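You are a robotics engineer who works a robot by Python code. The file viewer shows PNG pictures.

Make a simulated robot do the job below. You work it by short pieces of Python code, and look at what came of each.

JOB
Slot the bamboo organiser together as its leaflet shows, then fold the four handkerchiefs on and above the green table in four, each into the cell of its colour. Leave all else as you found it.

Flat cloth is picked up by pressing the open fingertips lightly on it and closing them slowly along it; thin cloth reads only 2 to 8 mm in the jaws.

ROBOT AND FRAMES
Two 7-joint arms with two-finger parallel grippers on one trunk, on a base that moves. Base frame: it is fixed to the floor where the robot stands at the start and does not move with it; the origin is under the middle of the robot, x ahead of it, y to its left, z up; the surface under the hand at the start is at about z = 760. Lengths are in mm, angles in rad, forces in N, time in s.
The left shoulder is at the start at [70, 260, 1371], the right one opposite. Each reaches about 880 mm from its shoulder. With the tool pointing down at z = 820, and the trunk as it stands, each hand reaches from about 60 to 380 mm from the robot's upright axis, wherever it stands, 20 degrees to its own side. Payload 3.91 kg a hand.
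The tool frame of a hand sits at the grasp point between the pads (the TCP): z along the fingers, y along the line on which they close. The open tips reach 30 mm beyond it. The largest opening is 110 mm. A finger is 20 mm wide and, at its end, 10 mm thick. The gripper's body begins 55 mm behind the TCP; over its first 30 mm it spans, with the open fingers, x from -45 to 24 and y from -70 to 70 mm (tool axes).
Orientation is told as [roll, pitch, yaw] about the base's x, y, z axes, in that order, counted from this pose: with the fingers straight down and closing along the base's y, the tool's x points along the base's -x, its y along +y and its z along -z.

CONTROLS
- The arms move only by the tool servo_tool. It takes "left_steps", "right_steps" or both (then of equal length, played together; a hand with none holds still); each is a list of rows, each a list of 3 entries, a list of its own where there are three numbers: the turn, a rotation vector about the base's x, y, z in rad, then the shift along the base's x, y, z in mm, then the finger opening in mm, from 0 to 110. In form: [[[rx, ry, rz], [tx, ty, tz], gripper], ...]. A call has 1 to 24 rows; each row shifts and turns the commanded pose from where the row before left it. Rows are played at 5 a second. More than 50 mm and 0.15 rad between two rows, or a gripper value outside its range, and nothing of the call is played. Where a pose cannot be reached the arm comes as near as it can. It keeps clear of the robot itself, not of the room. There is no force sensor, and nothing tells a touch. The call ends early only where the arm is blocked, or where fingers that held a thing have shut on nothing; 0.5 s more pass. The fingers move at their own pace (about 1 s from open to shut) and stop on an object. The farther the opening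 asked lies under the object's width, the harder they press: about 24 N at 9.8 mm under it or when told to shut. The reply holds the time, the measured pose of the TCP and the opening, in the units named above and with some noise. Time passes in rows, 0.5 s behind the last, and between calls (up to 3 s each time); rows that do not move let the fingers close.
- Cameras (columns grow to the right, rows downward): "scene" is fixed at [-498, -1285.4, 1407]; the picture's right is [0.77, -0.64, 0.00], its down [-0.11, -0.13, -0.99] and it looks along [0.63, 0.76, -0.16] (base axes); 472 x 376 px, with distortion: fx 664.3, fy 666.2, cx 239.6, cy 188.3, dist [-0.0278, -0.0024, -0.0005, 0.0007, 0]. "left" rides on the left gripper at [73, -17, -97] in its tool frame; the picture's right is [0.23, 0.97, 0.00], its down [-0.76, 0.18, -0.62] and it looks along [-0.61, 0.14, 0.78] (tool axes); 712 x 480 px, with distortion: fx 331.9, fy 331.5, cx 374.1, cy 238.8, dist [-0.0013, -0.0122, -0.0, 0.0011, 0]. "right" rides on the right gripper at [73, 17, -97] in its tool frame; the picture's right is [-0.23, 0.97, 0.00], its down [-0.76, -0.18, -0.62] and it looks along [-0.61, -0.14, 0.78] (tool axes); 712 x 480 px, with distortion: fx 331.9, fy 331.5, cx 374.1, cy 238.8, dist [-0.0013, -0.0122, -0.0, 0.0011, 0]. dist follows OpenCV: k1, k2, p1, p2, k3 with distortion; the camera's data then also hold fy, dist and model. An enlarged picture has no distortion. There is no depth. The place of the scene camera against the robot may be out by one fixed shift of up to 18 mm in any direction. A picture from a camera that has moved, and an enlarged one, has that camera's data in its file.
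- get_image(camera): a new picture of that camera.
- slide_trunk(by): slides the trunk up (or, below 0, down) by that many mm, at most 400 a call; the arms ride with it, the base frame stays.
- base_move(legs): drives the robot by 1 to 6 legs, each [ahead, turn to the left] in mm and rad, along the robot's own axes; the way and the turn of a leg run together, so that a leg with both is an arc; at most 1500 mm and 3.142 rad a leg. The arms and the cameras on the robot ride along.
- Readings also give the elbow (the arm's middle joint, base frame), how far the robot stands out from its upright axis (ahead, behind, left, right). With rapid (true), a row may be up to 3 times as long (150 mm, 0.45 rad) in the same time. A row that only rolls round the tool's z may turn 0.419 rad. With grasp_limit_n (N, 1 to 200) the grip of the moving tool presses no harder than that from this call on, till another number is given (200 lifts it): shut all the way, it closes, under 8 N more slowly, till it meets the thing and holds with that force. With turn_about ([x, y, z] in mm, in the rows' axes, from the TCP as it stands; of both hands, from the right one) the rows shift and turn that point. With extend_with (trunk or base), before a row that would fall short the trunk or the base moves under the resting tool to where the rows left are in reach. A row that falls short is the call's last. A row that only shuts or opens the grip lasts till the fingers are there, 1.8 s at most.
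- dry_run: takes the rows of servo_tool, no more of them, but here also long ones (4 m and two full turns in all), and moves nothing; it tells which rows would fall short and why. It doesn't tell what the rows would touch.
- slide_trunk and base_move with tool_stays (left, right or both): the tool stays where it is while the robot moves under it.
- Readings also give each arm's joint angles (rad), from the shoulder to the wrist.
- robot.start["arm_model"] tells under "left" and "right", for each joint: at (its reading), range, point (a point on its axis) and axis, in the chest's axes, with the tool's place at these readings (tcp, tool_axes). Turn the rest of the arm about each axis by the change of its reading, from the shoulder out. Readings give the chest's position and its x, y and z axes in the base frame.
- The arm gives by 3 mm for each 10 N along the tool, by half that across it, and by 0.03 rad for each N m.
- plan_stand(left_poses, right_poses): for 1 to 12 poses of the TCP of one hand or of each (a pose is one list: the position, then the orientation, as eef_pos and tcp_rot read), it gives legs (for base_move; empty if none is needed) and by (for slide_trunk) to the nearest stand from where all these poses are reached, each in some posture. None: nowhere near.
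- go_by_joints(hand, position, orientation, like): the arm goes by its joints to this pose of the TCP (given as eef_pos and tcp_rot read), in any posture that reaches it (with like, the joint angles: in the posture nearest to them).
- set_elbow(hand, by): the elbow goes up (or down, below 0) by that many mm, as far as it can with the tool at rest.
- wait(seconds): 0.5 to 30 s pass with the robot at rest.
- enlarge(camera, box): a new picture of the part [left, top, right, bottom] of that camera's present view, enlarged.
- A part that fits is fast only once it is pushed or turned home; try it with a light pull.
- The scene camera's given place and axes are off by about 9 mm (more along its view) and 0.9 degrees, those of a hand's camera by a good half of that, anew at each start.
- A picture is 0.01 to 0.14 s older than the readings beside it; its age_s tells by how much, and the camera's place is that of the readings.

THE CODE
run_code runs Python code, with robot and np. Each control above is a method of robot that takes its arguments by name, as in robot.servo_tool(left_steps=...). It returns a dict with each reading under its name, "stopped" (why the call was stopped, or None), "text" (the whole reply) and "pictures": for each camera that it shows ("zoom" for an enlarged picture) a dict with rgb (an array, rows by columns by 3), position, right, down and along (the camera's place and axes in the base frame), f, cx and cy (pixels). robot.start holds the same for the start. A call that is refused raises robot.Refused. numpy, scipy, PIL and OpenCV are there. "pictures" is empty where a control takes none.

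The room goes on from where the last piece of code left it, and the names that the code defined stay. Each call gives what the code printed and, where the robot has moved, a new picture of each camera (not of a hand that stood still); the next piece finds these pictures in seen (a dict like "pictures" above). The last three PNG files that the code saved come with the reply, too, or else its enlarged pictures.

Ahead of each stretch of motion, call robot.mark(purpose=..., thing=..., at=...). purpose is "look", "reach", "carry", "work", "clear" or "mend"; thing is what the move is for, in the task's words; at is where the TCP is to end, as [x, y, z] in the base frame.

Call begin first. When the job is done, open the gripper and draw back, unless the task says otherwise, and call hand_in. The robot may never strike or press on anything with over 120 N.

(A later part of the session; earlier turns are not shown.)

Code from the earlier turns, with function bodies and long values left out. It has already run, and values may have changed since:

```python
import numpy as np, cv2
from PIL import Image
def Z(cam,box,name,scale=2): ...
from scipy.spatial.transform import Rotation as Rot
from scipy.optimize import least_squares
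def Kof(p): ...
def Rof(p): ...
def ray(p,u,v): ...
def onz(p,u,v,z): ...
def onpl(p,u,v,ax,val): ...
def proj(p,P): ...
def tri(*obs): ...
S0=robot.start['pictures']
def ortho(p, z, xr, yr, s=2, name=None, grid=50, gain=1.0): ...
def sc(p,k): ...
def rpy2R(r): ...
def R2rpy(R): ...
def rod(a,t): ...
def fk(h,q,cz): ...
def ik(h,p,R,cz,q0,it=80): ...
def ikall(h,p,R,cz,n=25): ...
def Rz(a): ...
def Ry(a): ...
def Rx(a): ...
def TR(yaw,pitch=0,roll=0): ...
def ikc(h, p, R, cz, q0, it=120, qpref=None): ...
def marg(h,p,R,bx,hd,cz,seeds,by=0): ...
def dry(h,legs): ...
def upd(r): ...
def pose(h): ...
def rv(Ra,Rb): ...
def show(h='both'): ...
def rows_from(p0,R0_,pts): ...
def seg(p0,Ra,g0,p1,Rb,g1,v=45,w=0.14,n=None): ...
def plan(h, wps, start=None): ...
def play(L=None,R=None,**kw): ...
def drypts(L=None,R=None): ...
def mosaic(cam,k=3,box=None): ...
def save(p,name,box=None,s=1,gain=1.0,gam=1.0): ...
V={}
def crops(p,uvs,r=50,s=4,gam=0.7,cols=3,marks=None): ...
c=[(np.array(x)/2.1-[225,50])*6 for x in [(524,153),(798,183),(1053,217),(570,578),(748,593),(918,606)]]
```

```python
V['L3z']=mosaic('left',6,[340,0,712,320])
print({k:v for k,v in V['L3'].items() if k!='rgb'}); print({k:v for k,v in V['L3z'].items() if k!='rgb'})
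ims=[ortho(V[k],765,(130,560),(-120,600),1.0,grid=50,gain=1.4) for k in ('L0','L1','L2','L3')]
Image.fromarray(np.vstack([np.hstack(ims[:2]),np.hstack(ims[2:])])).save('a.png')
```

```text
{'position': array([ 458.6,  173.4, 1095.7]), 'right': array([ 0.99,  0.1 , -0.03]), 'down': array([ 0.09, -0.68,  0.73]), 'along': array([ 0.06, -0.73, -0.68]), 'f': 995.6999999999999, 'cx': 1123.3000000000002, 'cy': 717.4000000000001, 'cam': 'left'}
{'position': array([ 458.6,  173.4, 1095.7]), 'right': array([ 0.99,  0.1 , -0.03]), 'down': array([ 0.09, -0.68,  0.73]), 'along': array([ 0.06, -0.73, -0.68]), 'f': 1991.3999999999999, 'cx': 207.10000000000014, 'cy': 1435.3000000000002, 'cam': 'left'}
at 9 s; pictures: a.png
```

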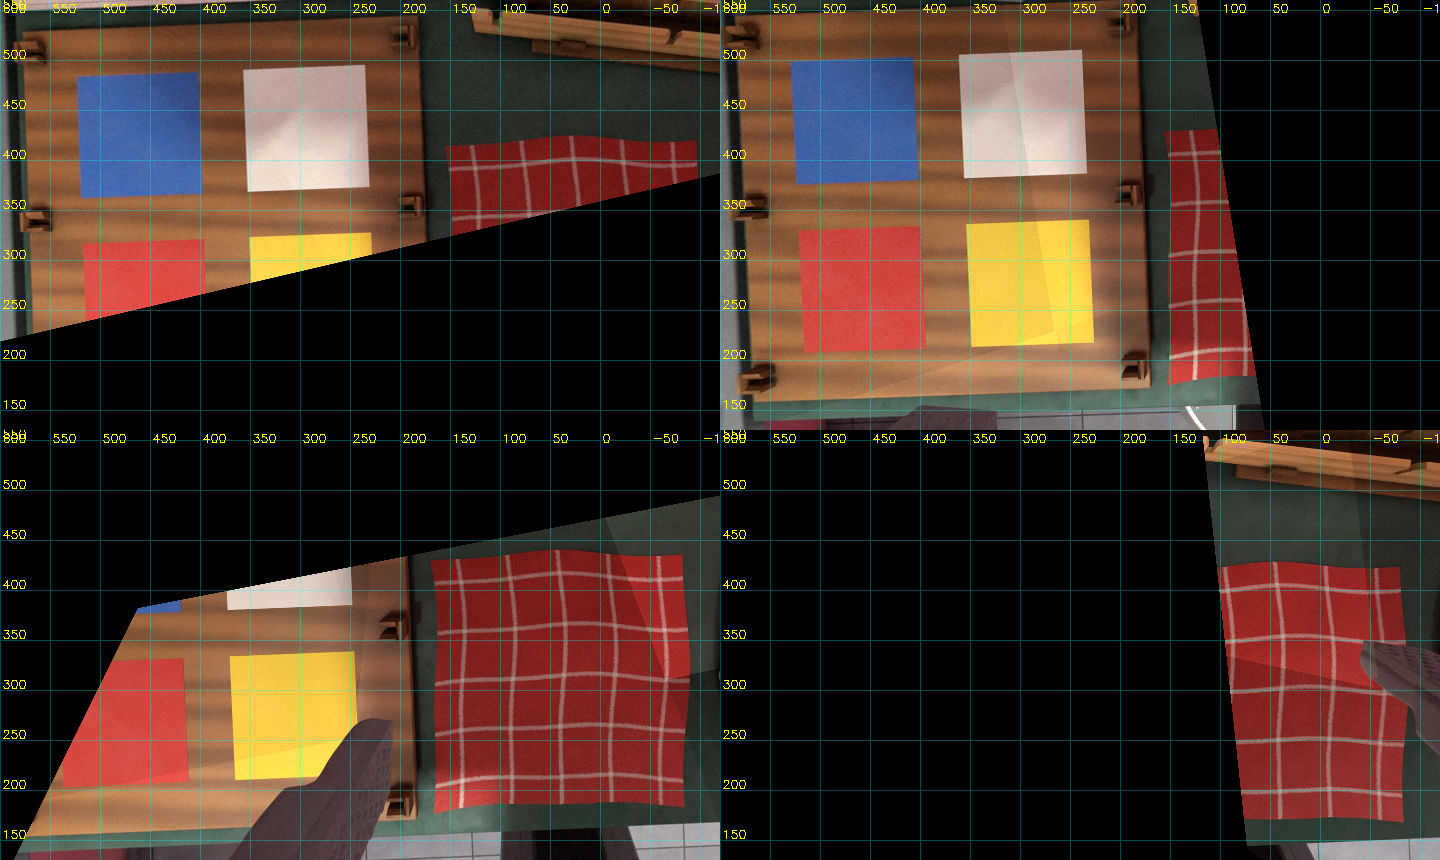

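```python
CAL={'left':np.zeros(6),'right':np.zeros(6),'scene':np.zeros(6)}
def corr(p,c):
    R=Rof(p); q=dict(p)
    q['position']=np.array(p['position'])+R.T@c[3:]
    R2=Rot.from_rotvec(c[:3]).as_matrix().T@R
    q['right'],q['down'],q['along']=R2; return q
PV={}
def C(k,cam=None):
    if isinstance(k,str):
        p=V[k]; q=corr(p,CAL[p['cam']])
        kk=k.rstrip('z')
        return corr(q,PV[kk]) if kk in PV else q
    return corr(k,CAL[cam or k['cam']])
def patch(p,c,r,s=3):
    g=np.arange(-r*s,r*s+1)/s
    X,Y=np.meshgrid(c[0]+g,c[1]+g,indexing='ij')
    uv=proj(p,np.stack([X,Y,np.full_like(X,c[2])],-1)).astype(np.float32)
    H,W=p['rgb'].shape[:2]
    ok=(uv[...,0]>1)&(uv[...,0]<W-2)&(uv[...,1]>1)&(uv[...,1]<H-2)
    im=cv2.remap(p['rgb'],uv[...,0],uv[...,1],cv2.INTER_LINEAR).astype(np.float32)
    return cv2.GaussianBlur(im,(0,0),1.0),ok
def match(pr,pq,c,off=(0,0),r=9,sr=7,s=3):
    t,ok=patch(pr,c,r,s)
    if not ok.all(): return None
    c2=np.array(c,float)+[off[0],off[1],0]
    im,ok=patch(pq,c2,r+sr,s)
    m=cv2.matchTemplate(im,t,cv2.TM_CCOEFF_NORMED)
    i,j=np.unravel_index(np.argmax(m),m.shape)
    if i in(0,m.shape[0]-1) or j in(0,m.shape[1]-1) or not ok[i:i+t.shape[0],j:j+t.shape[1]].all(): return None
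    di=(m[i-1,j]-m[i+1,j])/(2*(m[i-1,j]-2*m[i,j]+m[i+1,j])); dj=(m[i,j-1]-m[i,j+1])/(2*(m[i,j-1]-2*m[i,j]+m[i,j+1]))
    P=c2+[(i+di)/s-sr,(j+dj)/s-sr,0]
    return proj(pq,P),float(m[i,j])
# square corners in L1 by line fits
def quad(p,z,c,half=61,yaw=0.03,s=4):
    # refine four edges of a square centred at c in view p
    lines=[]
    for k in range(4):
        n=Rz(yaw+k*np.pi/2)@[1,0,0]; t=Rz(np.pi/2)@n; pts=[]
        for a in np.linspace(-half+8,half-8,25):
            d=np.arange(-6,6.01,0.1); P=np.array([c[0],c[1],z])+a*t+(half+d)[:,None]*n
            prof=np.mean([cv2.remap(p['rgb'],*[proj(p,P+b*t).astype(np.float32)[:,i][None] for i in(0,1)],cv2.INTER_LINEAR)[0].astype(float) for b in(-1,-.5,0,.5,1)],0)
            from scipy.ndimage import gaussian_filter1d as gf
            g=np.linalg.norm(gf(prof,4,axis=0,order=1),axis=1); pts.append((a,half+d[np.argmax(g)]))
        pts=np.array(pts); co=np.polyfit(pts[:,0],pts[:,1],1)
        for _ in range(3):
            e=np.abs(np.polyval(co,pts[:,0])-pts[:,1]); m=e<max(0.2,2*np.median(e)); co=np.polyfit(pts[m,0],pts[m,1],1)
        nn=n[:2]-co[0]*t[:2]; lines.append((nn,co[1]+nn@np.array(c[:2])))
    return [np.r_[np.linalg.solve(np.array([lines[k][0],lines[(k+1)%4][0]]),[lines[k][1],lines[(k+1)%4][1]]),z] for k in range(4)]
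OBS={}
for nm,c in dict(w=(446,297),b=(440,465),y=(277,290),r=(271,457)).items():
    for k,P in enumerate(quad(V['L1z'],765,c)):
        n=nm+str(k); OBS[n]={'L1z':proj(V['L1z'],P)}
        for v,off in (('L0',(-14,-3)),('L2',(-2,14))):
            m=match(V['L1z'],V[v],P,off)
            if m and m[1]>0.93: OBS[n][v]=m[0]
        print(n,P,list(OBS[n]))
for i,x in enumerate((413,363,313,263,213)):
    for j,y in enumerate((140,88,37,-12,-62)):
        P=np.array([x,y,765.]); n='g%d%d'%(i,j); OBS[n]={'L2':proj(V['L2'],P)}
        for v,off in (('L0',(-17,-14)),('L1',(-3,-15)),('L3',(-13,3))):
            m=match(V['L2'],V[v],P,off,r=11,sr=8)
            if m and m[1]>0.88: OBS[n][v]=m[0]
        if len(OBS[n])<2: del OBS[n]
        else: print(n,list(OBS[n]),end='; ')
def BA(cams=('left',),sp=0.6,sr=0.0012,verbose=True):
    names=[n for n in OBS if sum(V[v]['cam'] in cams for v in OBS[n])>=2]
    views=sorted({v.rstrip('z') for n in names for v in OBS[n] if V[v]['cam'] in cams and V[v]['cam']!='scene'})
    X0=np.array([tri(*[(C(v),)+tuple(uv) for v,uv in OBS[n].items() if V[v]['cam'] in cams])[0] for n in names])
    byv={}
    for i,n in enumerate(names):
        for v,uv in OBS[n].items():
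            if V[v]['cam'] in cams: byv.setdefault(v,[]).append((i,uv))
    nc=len(cams)*6; nv=len(views)*6
    def res(x,det=False):
        out=[];X=x[nc+nv:].reshape(-1,3);D={}
        for v,l in byv.items():
            cam=V[v]['cam'];ci=cams.index(cam); p=corr(V[v],x[ci*6:ci*6+6]); kk=v.rstrip('z')
            if kk in views: vi=views.index(kk); p=corr(p,x[nc+vi*6:nc+vi*6+6])
            e=(proj(p,X[[a for a,b in l]])-np.array([b for a,b in l]))/p['f']/0.0006
            out.append(e.ravel()); D[v]=[(names[a],round(float(np.linalg.norm(ee)),1)) for (a,b),ee in zip(l,e)]
        if det: return D
        out.append((x[:nc].reshape(-1,6)/[.01,.01,.01,5,5,5]).ravel()*[1]); out.append((x[nc:nc+nv].reshape(-1,6)/[sr,sr,sr,sp,sp,sp]).ravel())
        return np.concatenate(out)
    x0=np.r_[np.concatenate([CAL[c] for c in cams]),np.zeros(nv),X0.ravel()]
    s=least_squares(res,x0,x_scale='jac',loss='soft_l1',f_scale=2.0,max_nfev=60)
    for i,c in enumerate(cams): CAL[c]=s.x[i*6:i*6+6]
    for i,v in enumerate(views): PV[v]=s.x[nc+i*6:nc+i*6+6]
    cov=np.linalg.inv(s.J.T@s.J); sd=np.sqrt(np.diag(cov))
    if verbose:
        for i,c in enumerate(cams): print(c,'cal',CAL[c]*[1e3,1e3,1e3,1,1,1],'sd',sd[i*6:i*6+6]*[1e3,1e3,1e3,1,1,1])
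        for v in views: print(v,PV[v]*[1e3,1e3,1e3,1,1,1])
        for v,l in res(s.x,True).items(): print(v,len(l),'med',np.median([b for a,b in l]),[(a,b) for a,b in l if b>3])
    return dict(zip(names,s.x[nc+nv:].reshape(-1,3)))
print()
X=BA()
for n in X: print(n,X[n])
```

```text
w0 [505.6  361.77 765.  ] ['L1z', 'L0']
w1 [382.18 356.4  765.  ] ['L1z', 'L0', 'L2']
w2 [386.95 233.6  765.  ] ['L1z', 'L0', 'L2']
w3 [510.68 238.7  765.  ] ['L1z', 'L0']
b0 [498.62 529.82 765.  ] ['L1z', 'L0']
b1 [375.67 524.11 765.  ] ['L1z', 'L0']
b2 [380.41 402.05 765.  ] ['L1z', 'L0', 'L2']
b3 [503.64 407.5  765.  ] ['L1z', 'L0']
y0 [336.21 354.37 765.  ] ['L1z', 'L0', 'L2']
y1 [213.49 349.05 765.  ] ['L1z']
y2 [217.84 226.57 765.  ] ['L1z']
y3 [340.84 231.74 765.  ] ['L1z', 'L0', 'L2']
r0 [329.82 522.05 765.  ] ['L1z', 'L0']
r1 [207.53 516.36 765.  ] ['L1z', 'L2']
r2 [211.86 394.68 765.  ] ['L1z', 'L2']
r3 [334.43 400.06 765.  ] ['L1z', 'L0', 'L2']
g00 ['L2', 'L0', 'L1']; g01 ['L2', 'L0']; g02 ['L2', 'L0', 'L3']; g03 ['L2', 'L0', 'L3']; g04 ['L2', 'L0', 'L3']; g10 ['L2', 'L0', 'L1']; g12 ['L2', 'L3']; g13 ['L2', 'L3']; g20 ['L2', 'L1']; g22 ['L2', 'L3']; g23 ['L2', 'L3']; g30 ['L2', 'L1']; g32 ['L2', 'L3']; g33 ['L2', 'L3']; g34 ['L2', 'L3']; g40 ['L2', 'L1']; g42 ['L2', 'L3']; g43 ['L2', 'L3']; g44 ['L2', 'L3']; 
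Traceback (most recent call last):
  File "code16", line 96, in <module>
    X=BA()
  File "code16", line 89, in BA
    cov=np.linalg.inv(s.J.T@s.J); sd=np.sqrt(np.diag(cov))
                      ^^^
AttributeError: J
at 9 s; pictures: none, as the robot has not moved
```

```python
def BA(cams=('left',),sp=0.6,sr=0.0012,verbose=True):
    names=[n for n in OBS if sum(V[v]['cam'] in cams for v in OBS[n])>=2]
    views=sorted({v.rstrip('z') for n in names for v in OBS[n] if V[v]['cam'] in cams and V[v]['cam']!='scene'})
    X0=np.array([tri(*[(C(v),)+tuple(uv) for v,uv in OBS[n].items() if V[v]['cam'] in cams])[0] for n in names])
    byv={}
    for i,n in enumerate(names):
        for v,uv in OBS[n].items():
            if V[v]['cam'] in cams: byv.setdefault(v,[]).append((i,uv))
    nc=len(cams)*6; nv=len(views)*6
    def res(x,det=False):
        out=[];X=x[nc+nv:].reshape(-1,3);D={}
        for v,l in byv.items():
            cam=V[v]['cam'];ci=cams.index(cam); p=corr(V[v],x[ci*6:ci*6+6]); kk=v.rstrip('z')
            if kk in views: vi=views.index(kk); p=corr(p,x[nc+vi*6:nc+vi*6+6])
            e=(proj(p,X[[a for a,b in l]])-np.array([b for a,b in l]))/p['f']/0.0006
            out.append(e.ravel()); D[v]=[(names[a],round(float(np.linalg.norm(ee)),1)) for (a,b),ee in zip(l,e)]
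        if det: return D
        for i,c in enumerate(cams): out.append(x[i*6:i*6+6]/([.015,.015,.015,12,12,12] if c=='scene' else [.01,.01,.01,5,5,5]))
        out.append((x[nc:nc+nv].reshape(-1,6)/[sr,sr,sr,sp,sp,sp]).ravel())
        return np.concatenate(out)
    x0=np.r_[np.concatenate([CAL[c] for c in cams]),np.concatenate([PV.get(v,np.zeros(6)) for v in views]),X0.ravel()]
    s=least_squares(res,x0,x_scale='jac',loss='soft_l1',f_scale=2.0,max_nfev=60)
    for i,c in enumerate(cams): CAL[c]=s.x[i*6:i*6+6]
    for i,v in enumerate(views): PV[v]=s.x[nc+i*6:nc+i*6+6]
    cov=np.linalg.inv(s.jac.T@s.jac); sd=np.sqrt(np.diag(cov))
    if verbose:
        for i,c in enumerate(cams): print(c,'cal',CAL[c]*[1e3,1e3,1e3,1,1,1],'sd',sd[i*6:i*6+6]*[1e3,1e3,1e3,1,1,1])
        for v in views: print(v,PV[v]*[1e3,1e3,1e3,1,1,1])
        for v,l in res(s.x,True).items(): print(v,len(l),'med',np.median([b for a,b in l]),[(a,b) for a,b in l if b>3])
        print('sd first pt',sd[nc+nv:nc+nv+3])
    return dict(zip(names,s.x[nc+nv:].reshape(-1,3)))
X=BA()
for n in X: print(n,X[n])
```

```text
left cal [-7.59  5.7   3.4   1.07  2.55  5.44] sd [1.97 5.15 6.33 0.79 3.45 3.81]
L0 [ 0.29  0.31 -0.1   0.1  -0.07 -0.03]
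L1 [-0.02 -0.14  0.11  0.03 -0.   -0.04]
L2 [-0.13 -0.43 -0.01 -0.18  0.01 -0.11]
L3 [-0.25  0.34  0.05  0.07  0.09  0.25]
L1z 14 med 0.1 []
L0 18 med 0.1 []
L2 27 med 0.1 []
L1 5 med 0.1 []
L3 13 med 0.0 []
sd first pt [2.31 1.81 5.74]
w0 [496.98 362.68 775.66]
w1 [376.62 357.58 776.19]
w2 [381.42 237.36 776.58]
w3 [501.29 241.75 777.82]
b0 [490.47 528.14 774.96]
b1 [370.14 523.08 775.18]
b2 [374.91 402.27 776.23]
b3 [494.98 407.04 776.25]
y0 [331.85 355.67 776.28]
y3 [336.6  235.71 776.51]
r0 [325.23 521.21 775.34]
r1 [204.88 516.75 774.89]
r2 [209.78 396.13 775.59]
r3 [329.94 400.85 775.77]
g00 [405.83 134.43 766.38]
g01 [405.82  82.86 766.47]
g02 [405.77  32.21 766.22]
g03 [405.79 -16.49 766.52]
g04 [405.79 -66.28 766.68]
g10 [356.11 134.44 766.26]
g12 [355.95  32.1  766.17]
g13 [355.88 -16.71 766.21]
g20 [306.34 134.43 766.27]
g22 [306.04  32.   766.13]
g23 [306.   -16.81 766.36]
g30 [256.26 134.44 765.86]
g32 [256.17  31.94 766.34]
g33 [256.33 -16.81 766.86]
g34 [255.91 -66.88 766.41]
g40 [206.22 134.43 765.76]
g42 [206.19  31.85 766.35]
g43 [206.   -17.07 766.32]
g44 [205.71 -67.08 766.3 ]
at 9 s; pictures: none, as the robot has not moved
```

```python
def toolcam(h,c=None):
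    p0=S0[h]; P=np.array(robot.start[h+'_eef_pos']); R=rpy2R(robot.start[h+'_tcp_rot'])
    sgn=-1 if h=='left' else 1
    # nominal mount in the tool frame, averaged from told poses
    return P,R
p3,R3=pose('left'); pc=V['L3']
print('cam in tool',R3.T@(pc['position']-p3)); print(np.array2string(Rof(pc)@R3,precision=4))
tips=[]
for sy in(-1,1):
    for x in(-10,10): tips.append(p3+R3@[x,sy*80.4/2,30])
V['L3f']=mosaic('left',6,[200,120,540,260])
q=corr(V['L3f'],CAL['left']); uv=proj(q,np.array(tips)); print(uv)
save(crops(q,[uv[:2].mean(0),uv[2:].mean(0)],220,1.6,cols=2,marks=uv,gam=0.6),'a.png')
```

```text
cam in tool [ 73.02 -17.26 -97.32]
[[ 0.2267  0.974  -0.001 ]
 [-0.7605  0.1764 -0.6249]
 [-0.6085  0.1425  0.7807]]
[[ 435.31  376.56]
 [ 447.49  109.78]
 [1503.77  583.38]
 [1608.12  357.43]]
at 9 s; pictures: a.png
```

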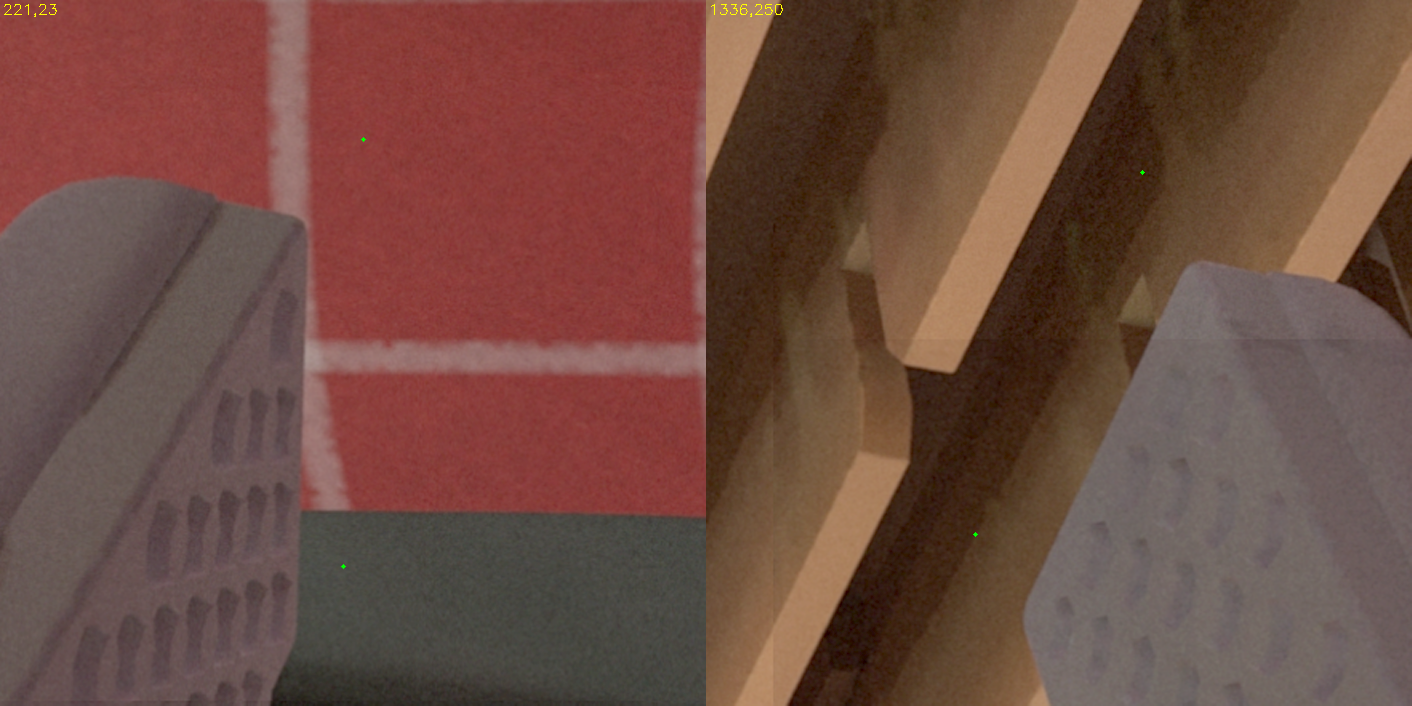

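```python
def cuv(org,x,y,s): return np.array(org)+(np.array([x,y])+.5)/s-.5
MOUNT={'left':dict(position=np.array([73.,-17,-97.3]),right=[0.2267,0.974,-0.001],down=[-0.7605,0.1764,-0.6249],along=[-0.6085,0.1425,0.7807])}
pr_,Rr_=np.array(robot.start['right_eef_pos']),rpy2R(robot.start['right_tcp_rot'])
print(Rr_.T@(S0['right']['position']-pr_),np.array2string(Rof(S0['right'])@Rr_,precision=4))
pr_,Rr_=np.array(robot.start['left_eef_pos']),rpy2R(robot.start['left_tcp_rot'])
print(Rr_.T@(S0['left']['position']-pr_),np.array2string(Rof(S0['left'])@Rr_,precision=4))
MOUNT['left']=dict(position=np.array([73.,-17.1,-97.3]),right=[0.2270,0.9739,0],down=[-0.7606,0.1773,-0.6245],along=[-0.6082,0.1418,0.7810])
MOUNT['right']=dict(position=np.array([73.,17.1,-97.3]),right=[-0.2270,0.9739,0],down=[-0.7606,-0.1773,-0.6245],along=[-0.6082,-0.1418,0.7810])
def intool(p): q=dict(p); q.update(MOUNT[p['cam']]); return q
FING=[]
pf=intool(V['L3f'])
for P,uv in [((10,-40,30),cuv((221,23),308,216,1.6)),((-10,-40,30),cuv((221,23),297,648,1.6)),((10,40,30),cuv((1336,250),1190-706,257,1.6)),((-10,40,30),cuv((1336,250),1021-706,617,1.6))]:
    FING.append((pf,np.array(P,float),uv))
p0=intool(V['L0']); q=corr(p0,CAL['left']); uv=proj(q,np.array([(x,sy*55,30) for sy in(-1,1) for x in(10,-10)]))
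save(crops(q,[uv[:2].mean(0),uv[2:].mean(0)],120,3,cols=2,marks=uv,gam=0.6),'a.png')
```

```text
[ 72.8  16.1 -97.4] [[-0.2277  0.9737  0.0012]
 [-0.7606 -0.1771 -0.6246]
 [-0.608  -0.1432  0.7809]]
[ 73.1 -17.  -97.3] [[ 0.2273  0.9738  0.0025]
 [-0.7607  0.1792 -0.6239]
 [-0.608   0.14    0.7815]]
at 9 s; pictures: a.png
```

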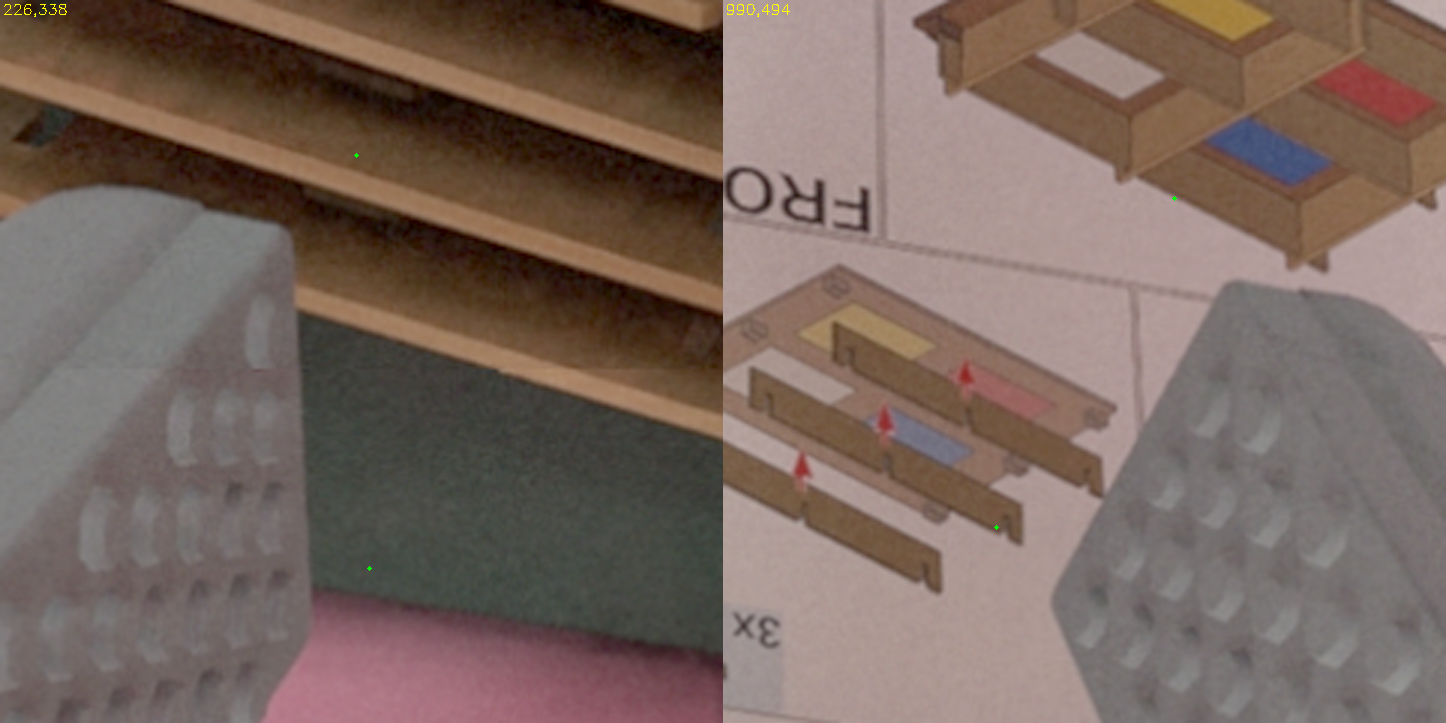

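```python
for P,uv in [((10,-55,30),cuv((226,338),293,226,3)),((-10,-55,30),cuv((226,338),312,642,3)),((10,55,30),cuv((990,494),1227-723,278,3)),((-10,55,30),cuv((990,494),1049-723,600,3))]:
    FING.append((p0,np.array(P,float),uv))
print('left cal shift in tool',Rof(p0).T@CAL['left'][3:])
for k in range(4):
    o,w=ray(corr(FING[k][0],CAL['left']),*FING[k][2]); 
    o2,w2=ray(corr(FING[k+4][0],CAL['left']),*FING[k+4][2])
    print(o+w*(FING[k][1][1]-o[1])/w[1], o2+w2*(FING[k+4][1][1]-o2[1])/w2[1])
```

```text
left cal shift in tool [-5.    2.27  2.66]
[ 11.16 -40.    20.01] [ 10.1 -55.   22.1]
[ -8.59 -40.    20.81] [ -9.39 -55.    22.12]
[10.78 40.   21.46] [10.28 55.   22.3 ]
[-8.18 40.   21.04] [-8.6  55.   22.06]
at 9 s; pictures: none, as the robot has not moved
```

```python
zt=838
ims=[ortho(C(k),zt,(470,720),(-270,150),3,grid=20,gain=1.5) for k in ('L0','L3z')]
Image.fromarray(ims[0]).save('a.png'); Image.fromarray(ims[1]).save('b.png')
```

```text
at 9 s; pictures: a.png, b.png
```

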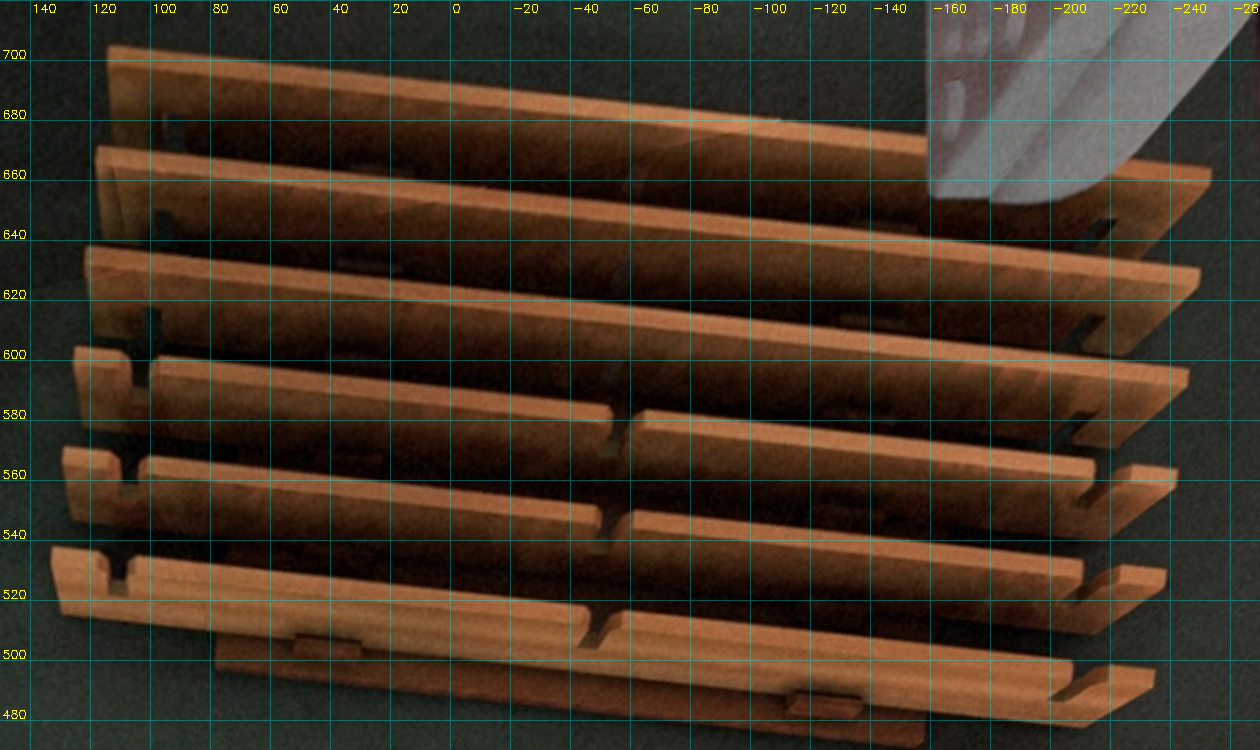

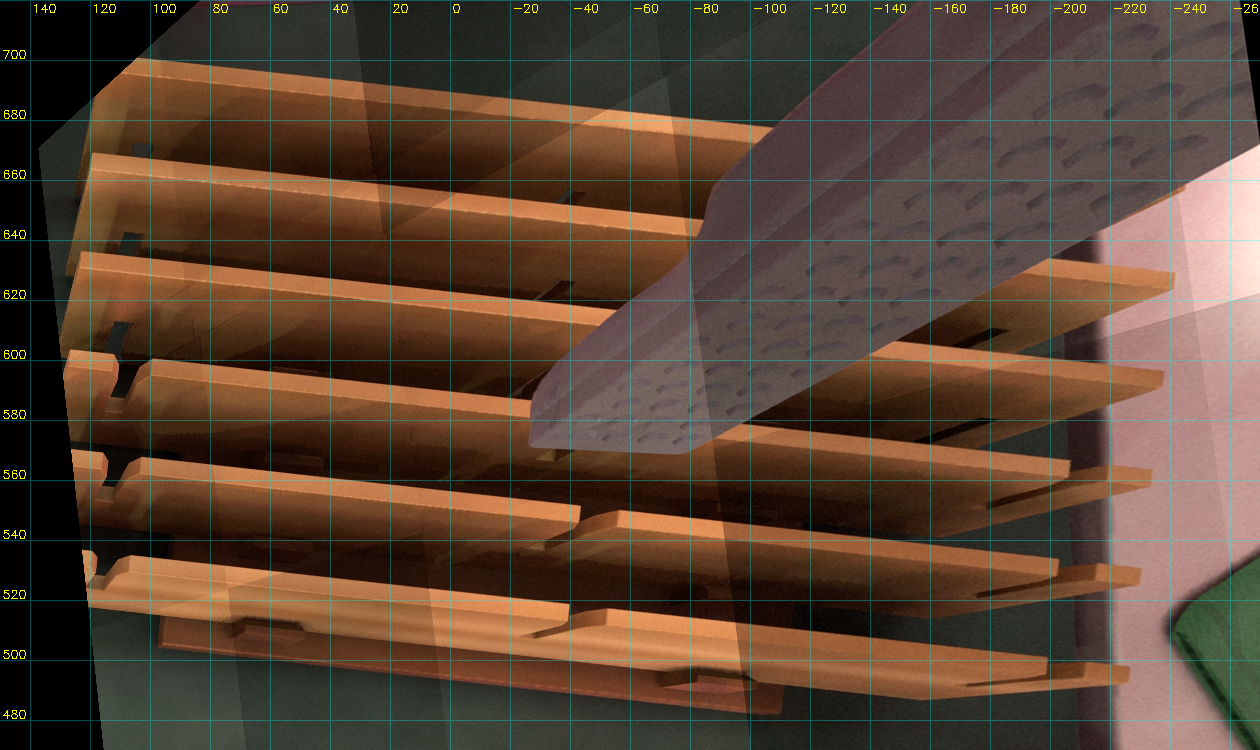

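```python
def o2uv(k,c,r,z,xr,yr,s): return proj(C(k),np.array([xr[1]-r/s,yr[1]-c/s,z]))
cor={'s1m':((1155,671),(1130,667)),'s2m':((1166,570),(1141,569)),'s3m':((1177,469),(1152,470)),'s4m':((1189,369),(1164,372)),'s5m':((1200,268),(1175,273)),
's3p':((76,346),(70,350)),'s4p':((87,246),(81,252)),'s5p':((98,145),(93,153)),'s1ca':((584,605),(569,604)),'s1cb':((623,610),(607,608)),'s2ca':((596,505),(581,506)),'s2cb':((635,510),(619,510)),'s1e':((136,556),(131,556))}
for n,(a,b) in cor.items():
    OBS[n]={'L0':o2uv('L0',*a,838,(470,720),(-270,150),3),'L3z':o2uv('L3z',*b,838,(470,720),(-270,150),3)}
    print(n,tri(*[(C(v),)+tuple(uv) for v,uv in OBS[n].items()]))
X=BA()
for n in cor: print(n,X[n])
```

```text
s1m (array([ 498.63, -238.6 ,  830.19]), [0.2, 0.2])
s2m (array([ 532.42, -242.17,  830.4 ]), [0.0, 0.0])
s3m (array([ 566.4 , -245.84,  830.47]), [0.0, 0.0])
s4m (array([ 600.02, -249.84,  830.55]), [0.1, 0.1])
s5m (array([ 633.98, -253.52,  830.62]), [0.1, 0.1])
s3p (array([608.62, 125.18, 828.62]), [0.0, 0.0])
s4p (array([642.25, 121.45, 828.96]), [0.0, 0.0])
s5p (array([675.75, 117.58, 829.92]), [0.2, 0.2])
s1ca (array([520.59, -46.1 , 830.12]), [0.1, 0.1])
s1cb (array([519.13, -59.32, 829.87]), [0.0, 0.0])
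s2ca (array([554.25, -50.14, 830.21]), [0.1, 0.1])
s2cb (array([552.8 , -63.33, 830.  ]), [0.0, 0.0])
s1e (array([536.54, 104.86, 831.91]), [0.1, 0.1])
left cal [-7.27  5.08  4.61  1.03  2.83  5.34] sd [1.65 4.95 5.8  0.78 3.39 3.73]
L0 [ 0.32  0.33 -0.18  0.08 -0.05 -0.03]
L1 [-0.   -0.13  0.06  0.04 -0.01 -0.02]
L2 [-0.19 -0.41 -0.05 -0.16 -0.02 -0.08]
L3 [-0.23  0.28  0.23  0.05  0.12  0.2 ]
L1z 14 med 0.1 []
L0 31 med 0.2 []
L2 27 med 0.1 []
L1 5 med 0.1 []
L3 13 med 0.1 []
L3z 13 med 0.1 []
sd first pt [2.19 1.8  5.69]
s1m [ 498.18 -238.82  830.31]
s2m [ 531.92 -242.35  830.57]
s3m [ 565.88 -246.03  830.68]
s4m [ 599.47 -250.05  830.79]
s5m [ 633.39 -253.74  830.9 ]
s3p [608.59 124.95 829.06]
s4p [642.1  121.19 829.57]
s5p [675.43 117.19 830.59]
s1ca [520.32 -46.25 830.3 ]
s1cb [518.92 -59.51 830.03]
s2ca [553.96 -50.33 830.43]
s2cb [552.57 -63.55 830.2 ]
s1e [536.56 104.67 831.9 ]
at 9 s; pictures: none, as the robot has not moved
```

```python
ths=0.1143; dS=np.array([np.sin(ths),np.cos(ths),0]); nS=np.array([np.cos(ths),-np.sin(ths),0])
S1=np.array([516.7,-52.5,0]); YS=-np.pi/2-ths; LEAN=-0.35
pts=plan('left',[dict(p=S1+[-12,45,915],R=TR(YS,-0.3),g=35),dict(p=S1+[0,0,876],R=TR(YS,LEAN),g=22,v=35)])
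drypts(pts+plan('left',[dict(p=S1+[0,0,820],R=TR(YS,LEAN))],start=pts[-1][:2]))
robot.mark(purpose='reach',thing='first slat with slots up',at=(S1+[0,0,824]).tolist())
r=play(pts)
V['L4']=mosaic('left',3,[0,0,712,330]); save(V['L4'],'a.png',s=0.7,gam=0.8)
V['S1']=mosaic('scene',6,[200,240,310,350]); save(V['S1'],'b.png',s=1.3,gam=0.7)
```

```text
every row is in reach
left err [-0.1 -0.3  0.3] [-0.003   0.0003 -0.0029]
left [516.6 -52.8 876.3] [ 0.    -0.353 -1.688] w 21.7 q [ 1.3  -0.06 -2.12  1.11 -0.66  0.13  1.15] elb [429.0, 210.0, 1258.0] cz 1372.1 t 10.6
at 11 s; pictures: scene, left, a.png, b.png
```

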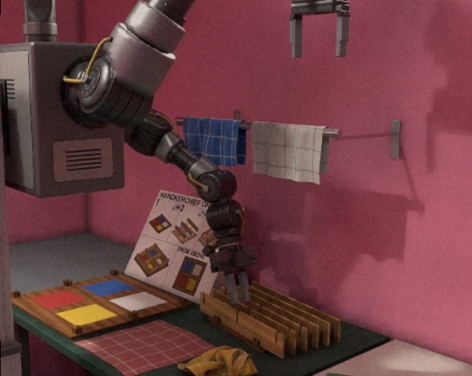

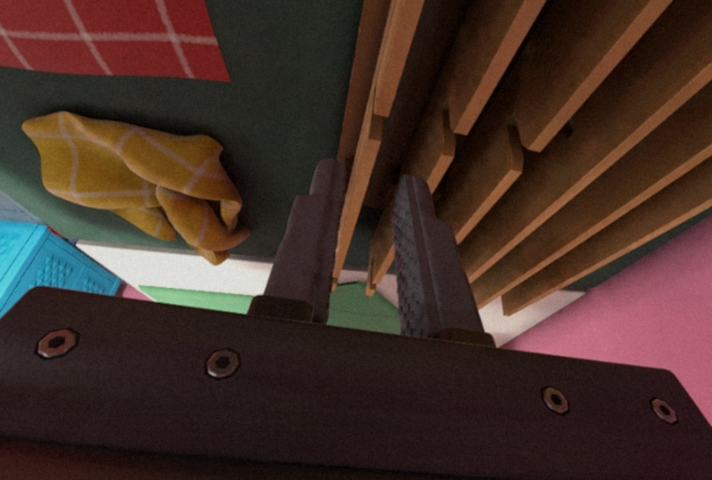

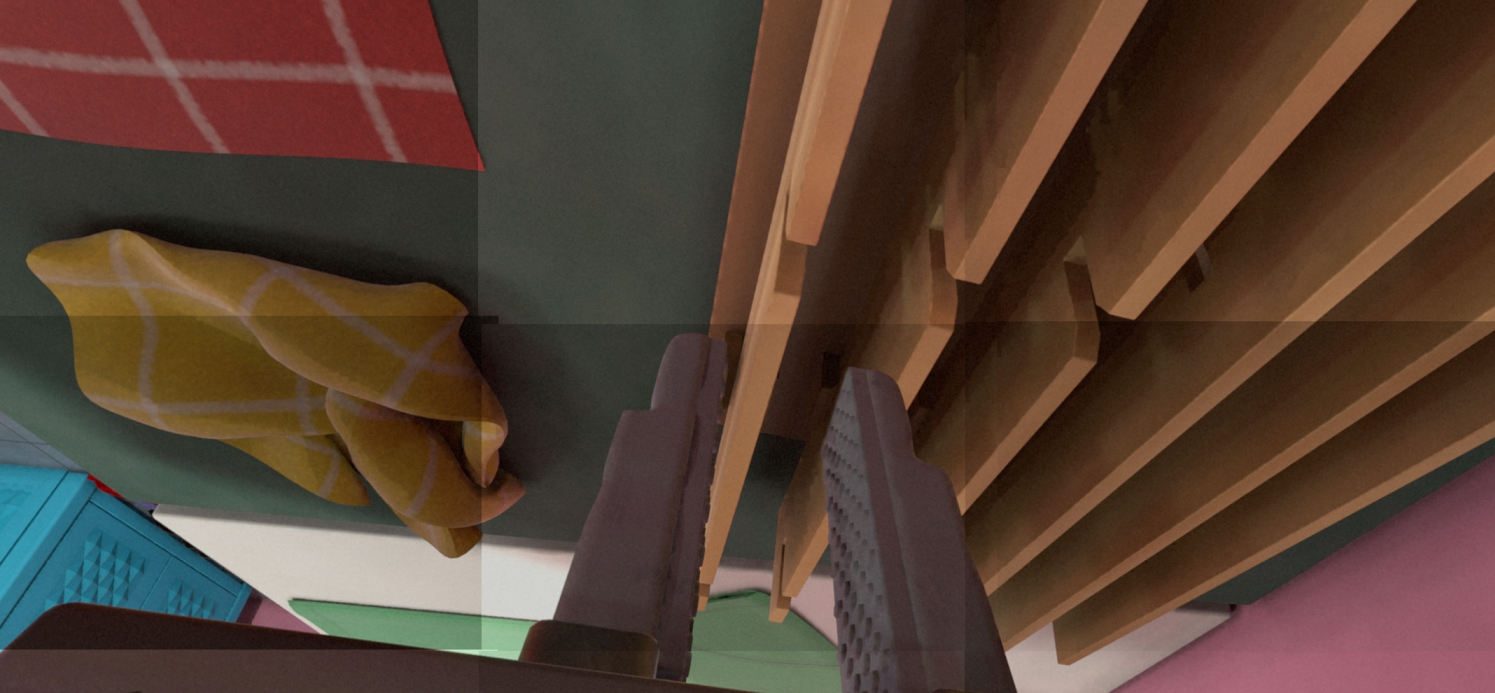

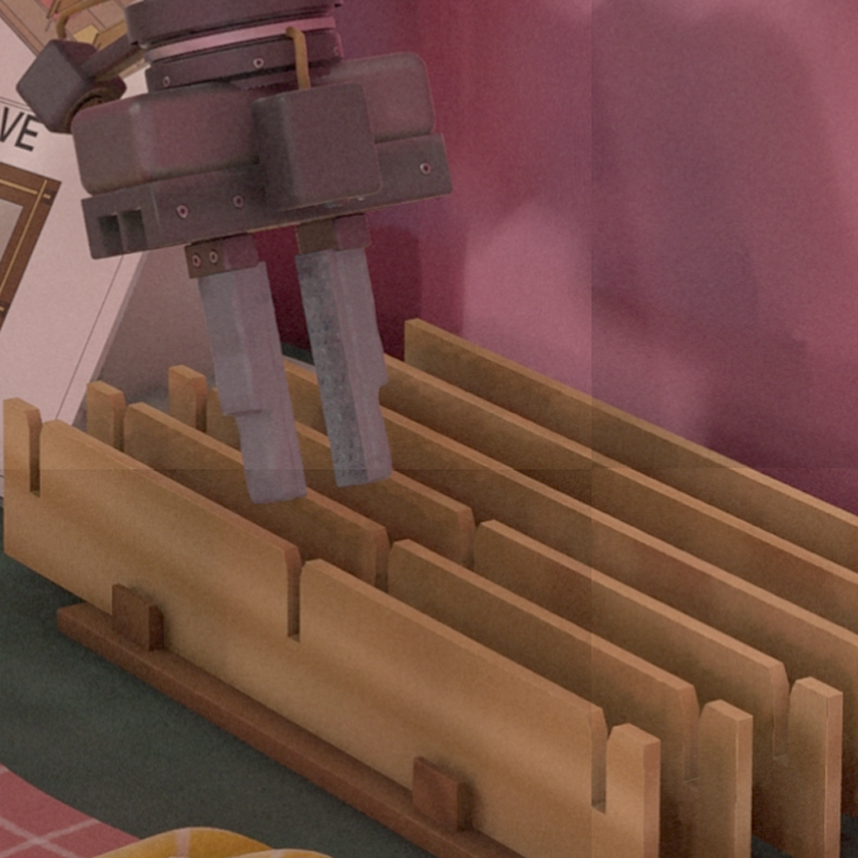

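```python
q=C('L4'); ns=['s1ca','s1cb','s2ca','s2cb','s1m','s2m']
uv=proj(q,np.array([X[n] for n in ns])); print(uv)
pf=corr(intool(V['L4']),CAL['left']); ft=proj(pf,np.array([(x,sy*11,22) for sy in(-1,1) for x in(10,-9)])); print(ft)
save(crops(q,list(uv)+[ft[0],ft[2],ft[3]],35,5,marks=np.r_[uv,ft],gam=0.7),'a.png')
q=C('S0'); ns2=['s1m','s2m','s3m','s4m','s5m','s3p','s4p','s5p','w0','w1','w2','w3','b0','b1','b2','b3','y0','y3','r0','r1','r2','r3']
uv2=proj(q,np.array([X[n] for n in ns2]))
im=V['S0']['rgb'].copy()
for u in uv2: cv2.circle(im,(int(u[0]),int(u[1])),2,(0,255,0),-1)
save(im,'b.png',box=[0,700,1400,1144],gam=0.7)
```

```text
[[1168.3   365.06]
 [1146.58  435.46]
 [1399.62  419.95]
 [1361.51  483.96]
 [1006.58  875.93]
 [1116.84  892.63]]
[[1043.4   487.91]
 [1019.14  610.72]
 [1209.51  522.59]
 [1172.16  639.74]]
at 11 s; pictures: a.png, b.png
```

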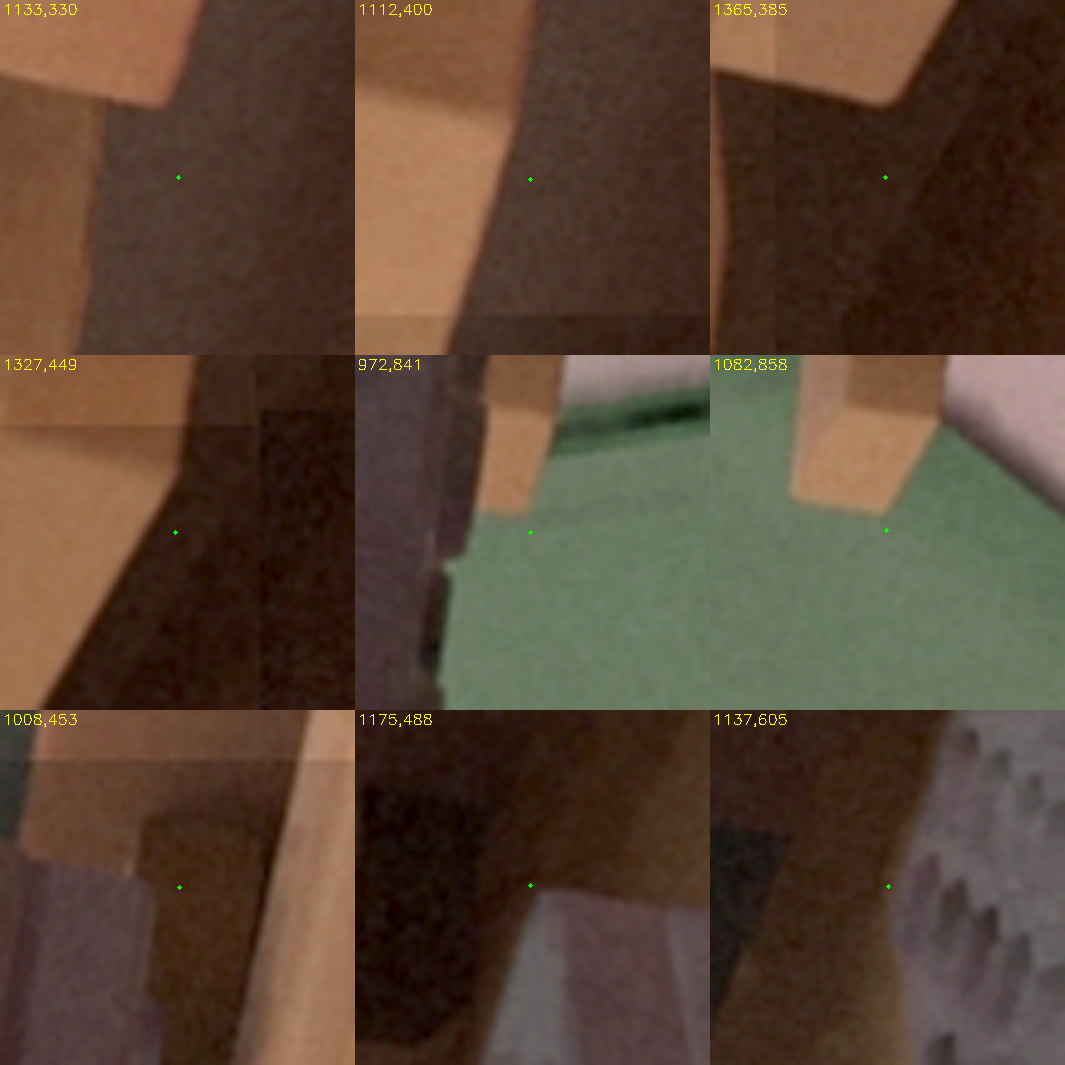

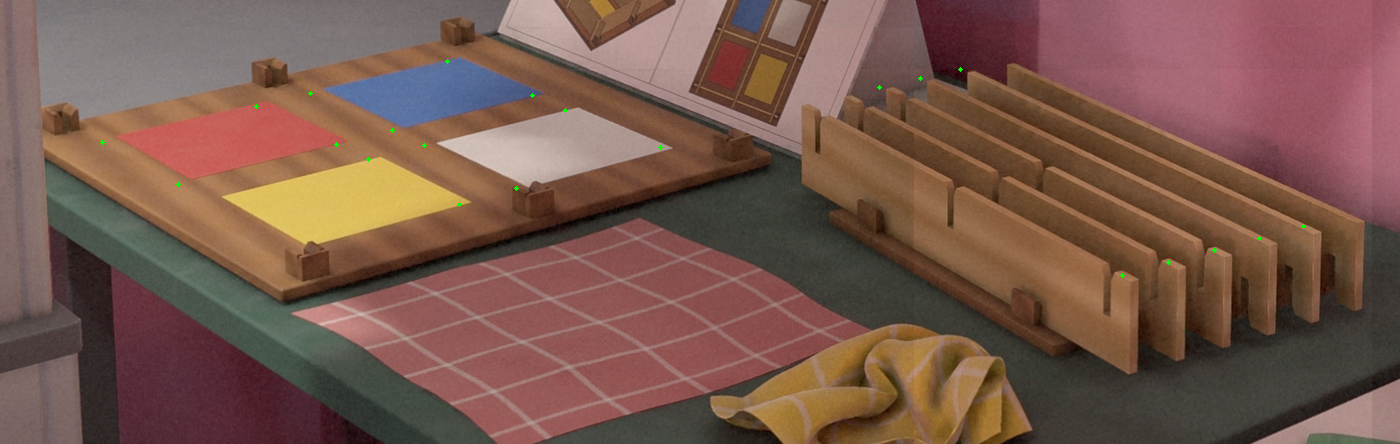

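```python
def pick(org,x,y,s,r): 
    w=(2*r+1)*s; return cuv(org,x%w,y%w,s)
for n,org,xy in [('s1ca',(1133,330),(166,109)),('s1cb',(1112,400),(516,123)),('s2ca',(1365,385),(888,108)),('s2cb',(1327,449),(182,478)),('s1m',(972,841),(527,516)),('s2m',(1082,858),(885,515))]:
    OBS[n]['L4']=pick(org,*xy,5,35)
m=match(C('L2'),C('L4'),X['g04'],r=9,sr=8); print(m)
if m and m[1]>0.85: OBS['g04']['L4']=m[0]
X=BA()
print('shift in tool',Rof(p0).T@CAL['left'][3:])
for n in ['s1ca','s1cb','s1m','g22','w1']: print(n,X[n])
for k in range(8):
    o,w=ray(corr(FING[k][0],CAL['left']),*FING[k][2]); print(o+w*(FING[k][1][1]-o[1])/w[1],end='')
ns2=['s1m','s3m','s5m','s3p','s5p','w0','w1','w3','b0','b1','b2','b3','y0','y3','r0','r1','r2','r3']
q=C('S0'); uv2=proj(q,np.array([X[n] for n in ns2]))+[14,-1]
save(crops(q,uv2,20,5,cols=6,gam=0.7),'a.png')
```

```text
(array([533.89, 125.86]), 0.9960030317306519)
left cal [-6.68  3.68  6.05  1.29 -0.56  9.94] sd [1.51 2.93 3.49 0.63 2.53 2.36]
L0 [ 0.21  0.38 -0.26  0.08 -0.09  0.14]
L1 [-0.1  -0.07  0.06  0.06  0.02 -0.08]
L2 [-0.25 -0.27  0.03 -0.12  0.01 -0.11]
L3 [-0.03  0.41 -0.23 -0.14 -0.11 -0.19]
L4 [ 0.07 -0.4   0.49  0.14  0.16  0.36]
L1z 14 med 0.1 []
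L0 31 med 0.1 []
L2 27 med 0.1 []
L1 5 med 0.1 []
L3 13 med 0.1 []
L4 7 med 0.2 []
L3z 13 med 0.1 []
sd first pt [1.58 1.68 4.44]
shift in tool [-5.33  2.56  8.11]
s1ca [519.75 -46.4  825.09]
s1cb [518.29 -59.61 824.92]
s1m [ 497.52 -239.08  824.65]
g22 [305.79  32.23 761.03]
w1 [377.27 357.45 770.7 ]
[ 10.82 -40.    25.92][ -8.81 -40.    26.44][10.47 40.   26.77][-8.54 40.   26.51][  9.88 -55.    27.85][ -9.52 -55.    27.7 ][ 9.9  55.   27.66][-9.03 55.   27.54]
at 11 s; pictures: a.png
```

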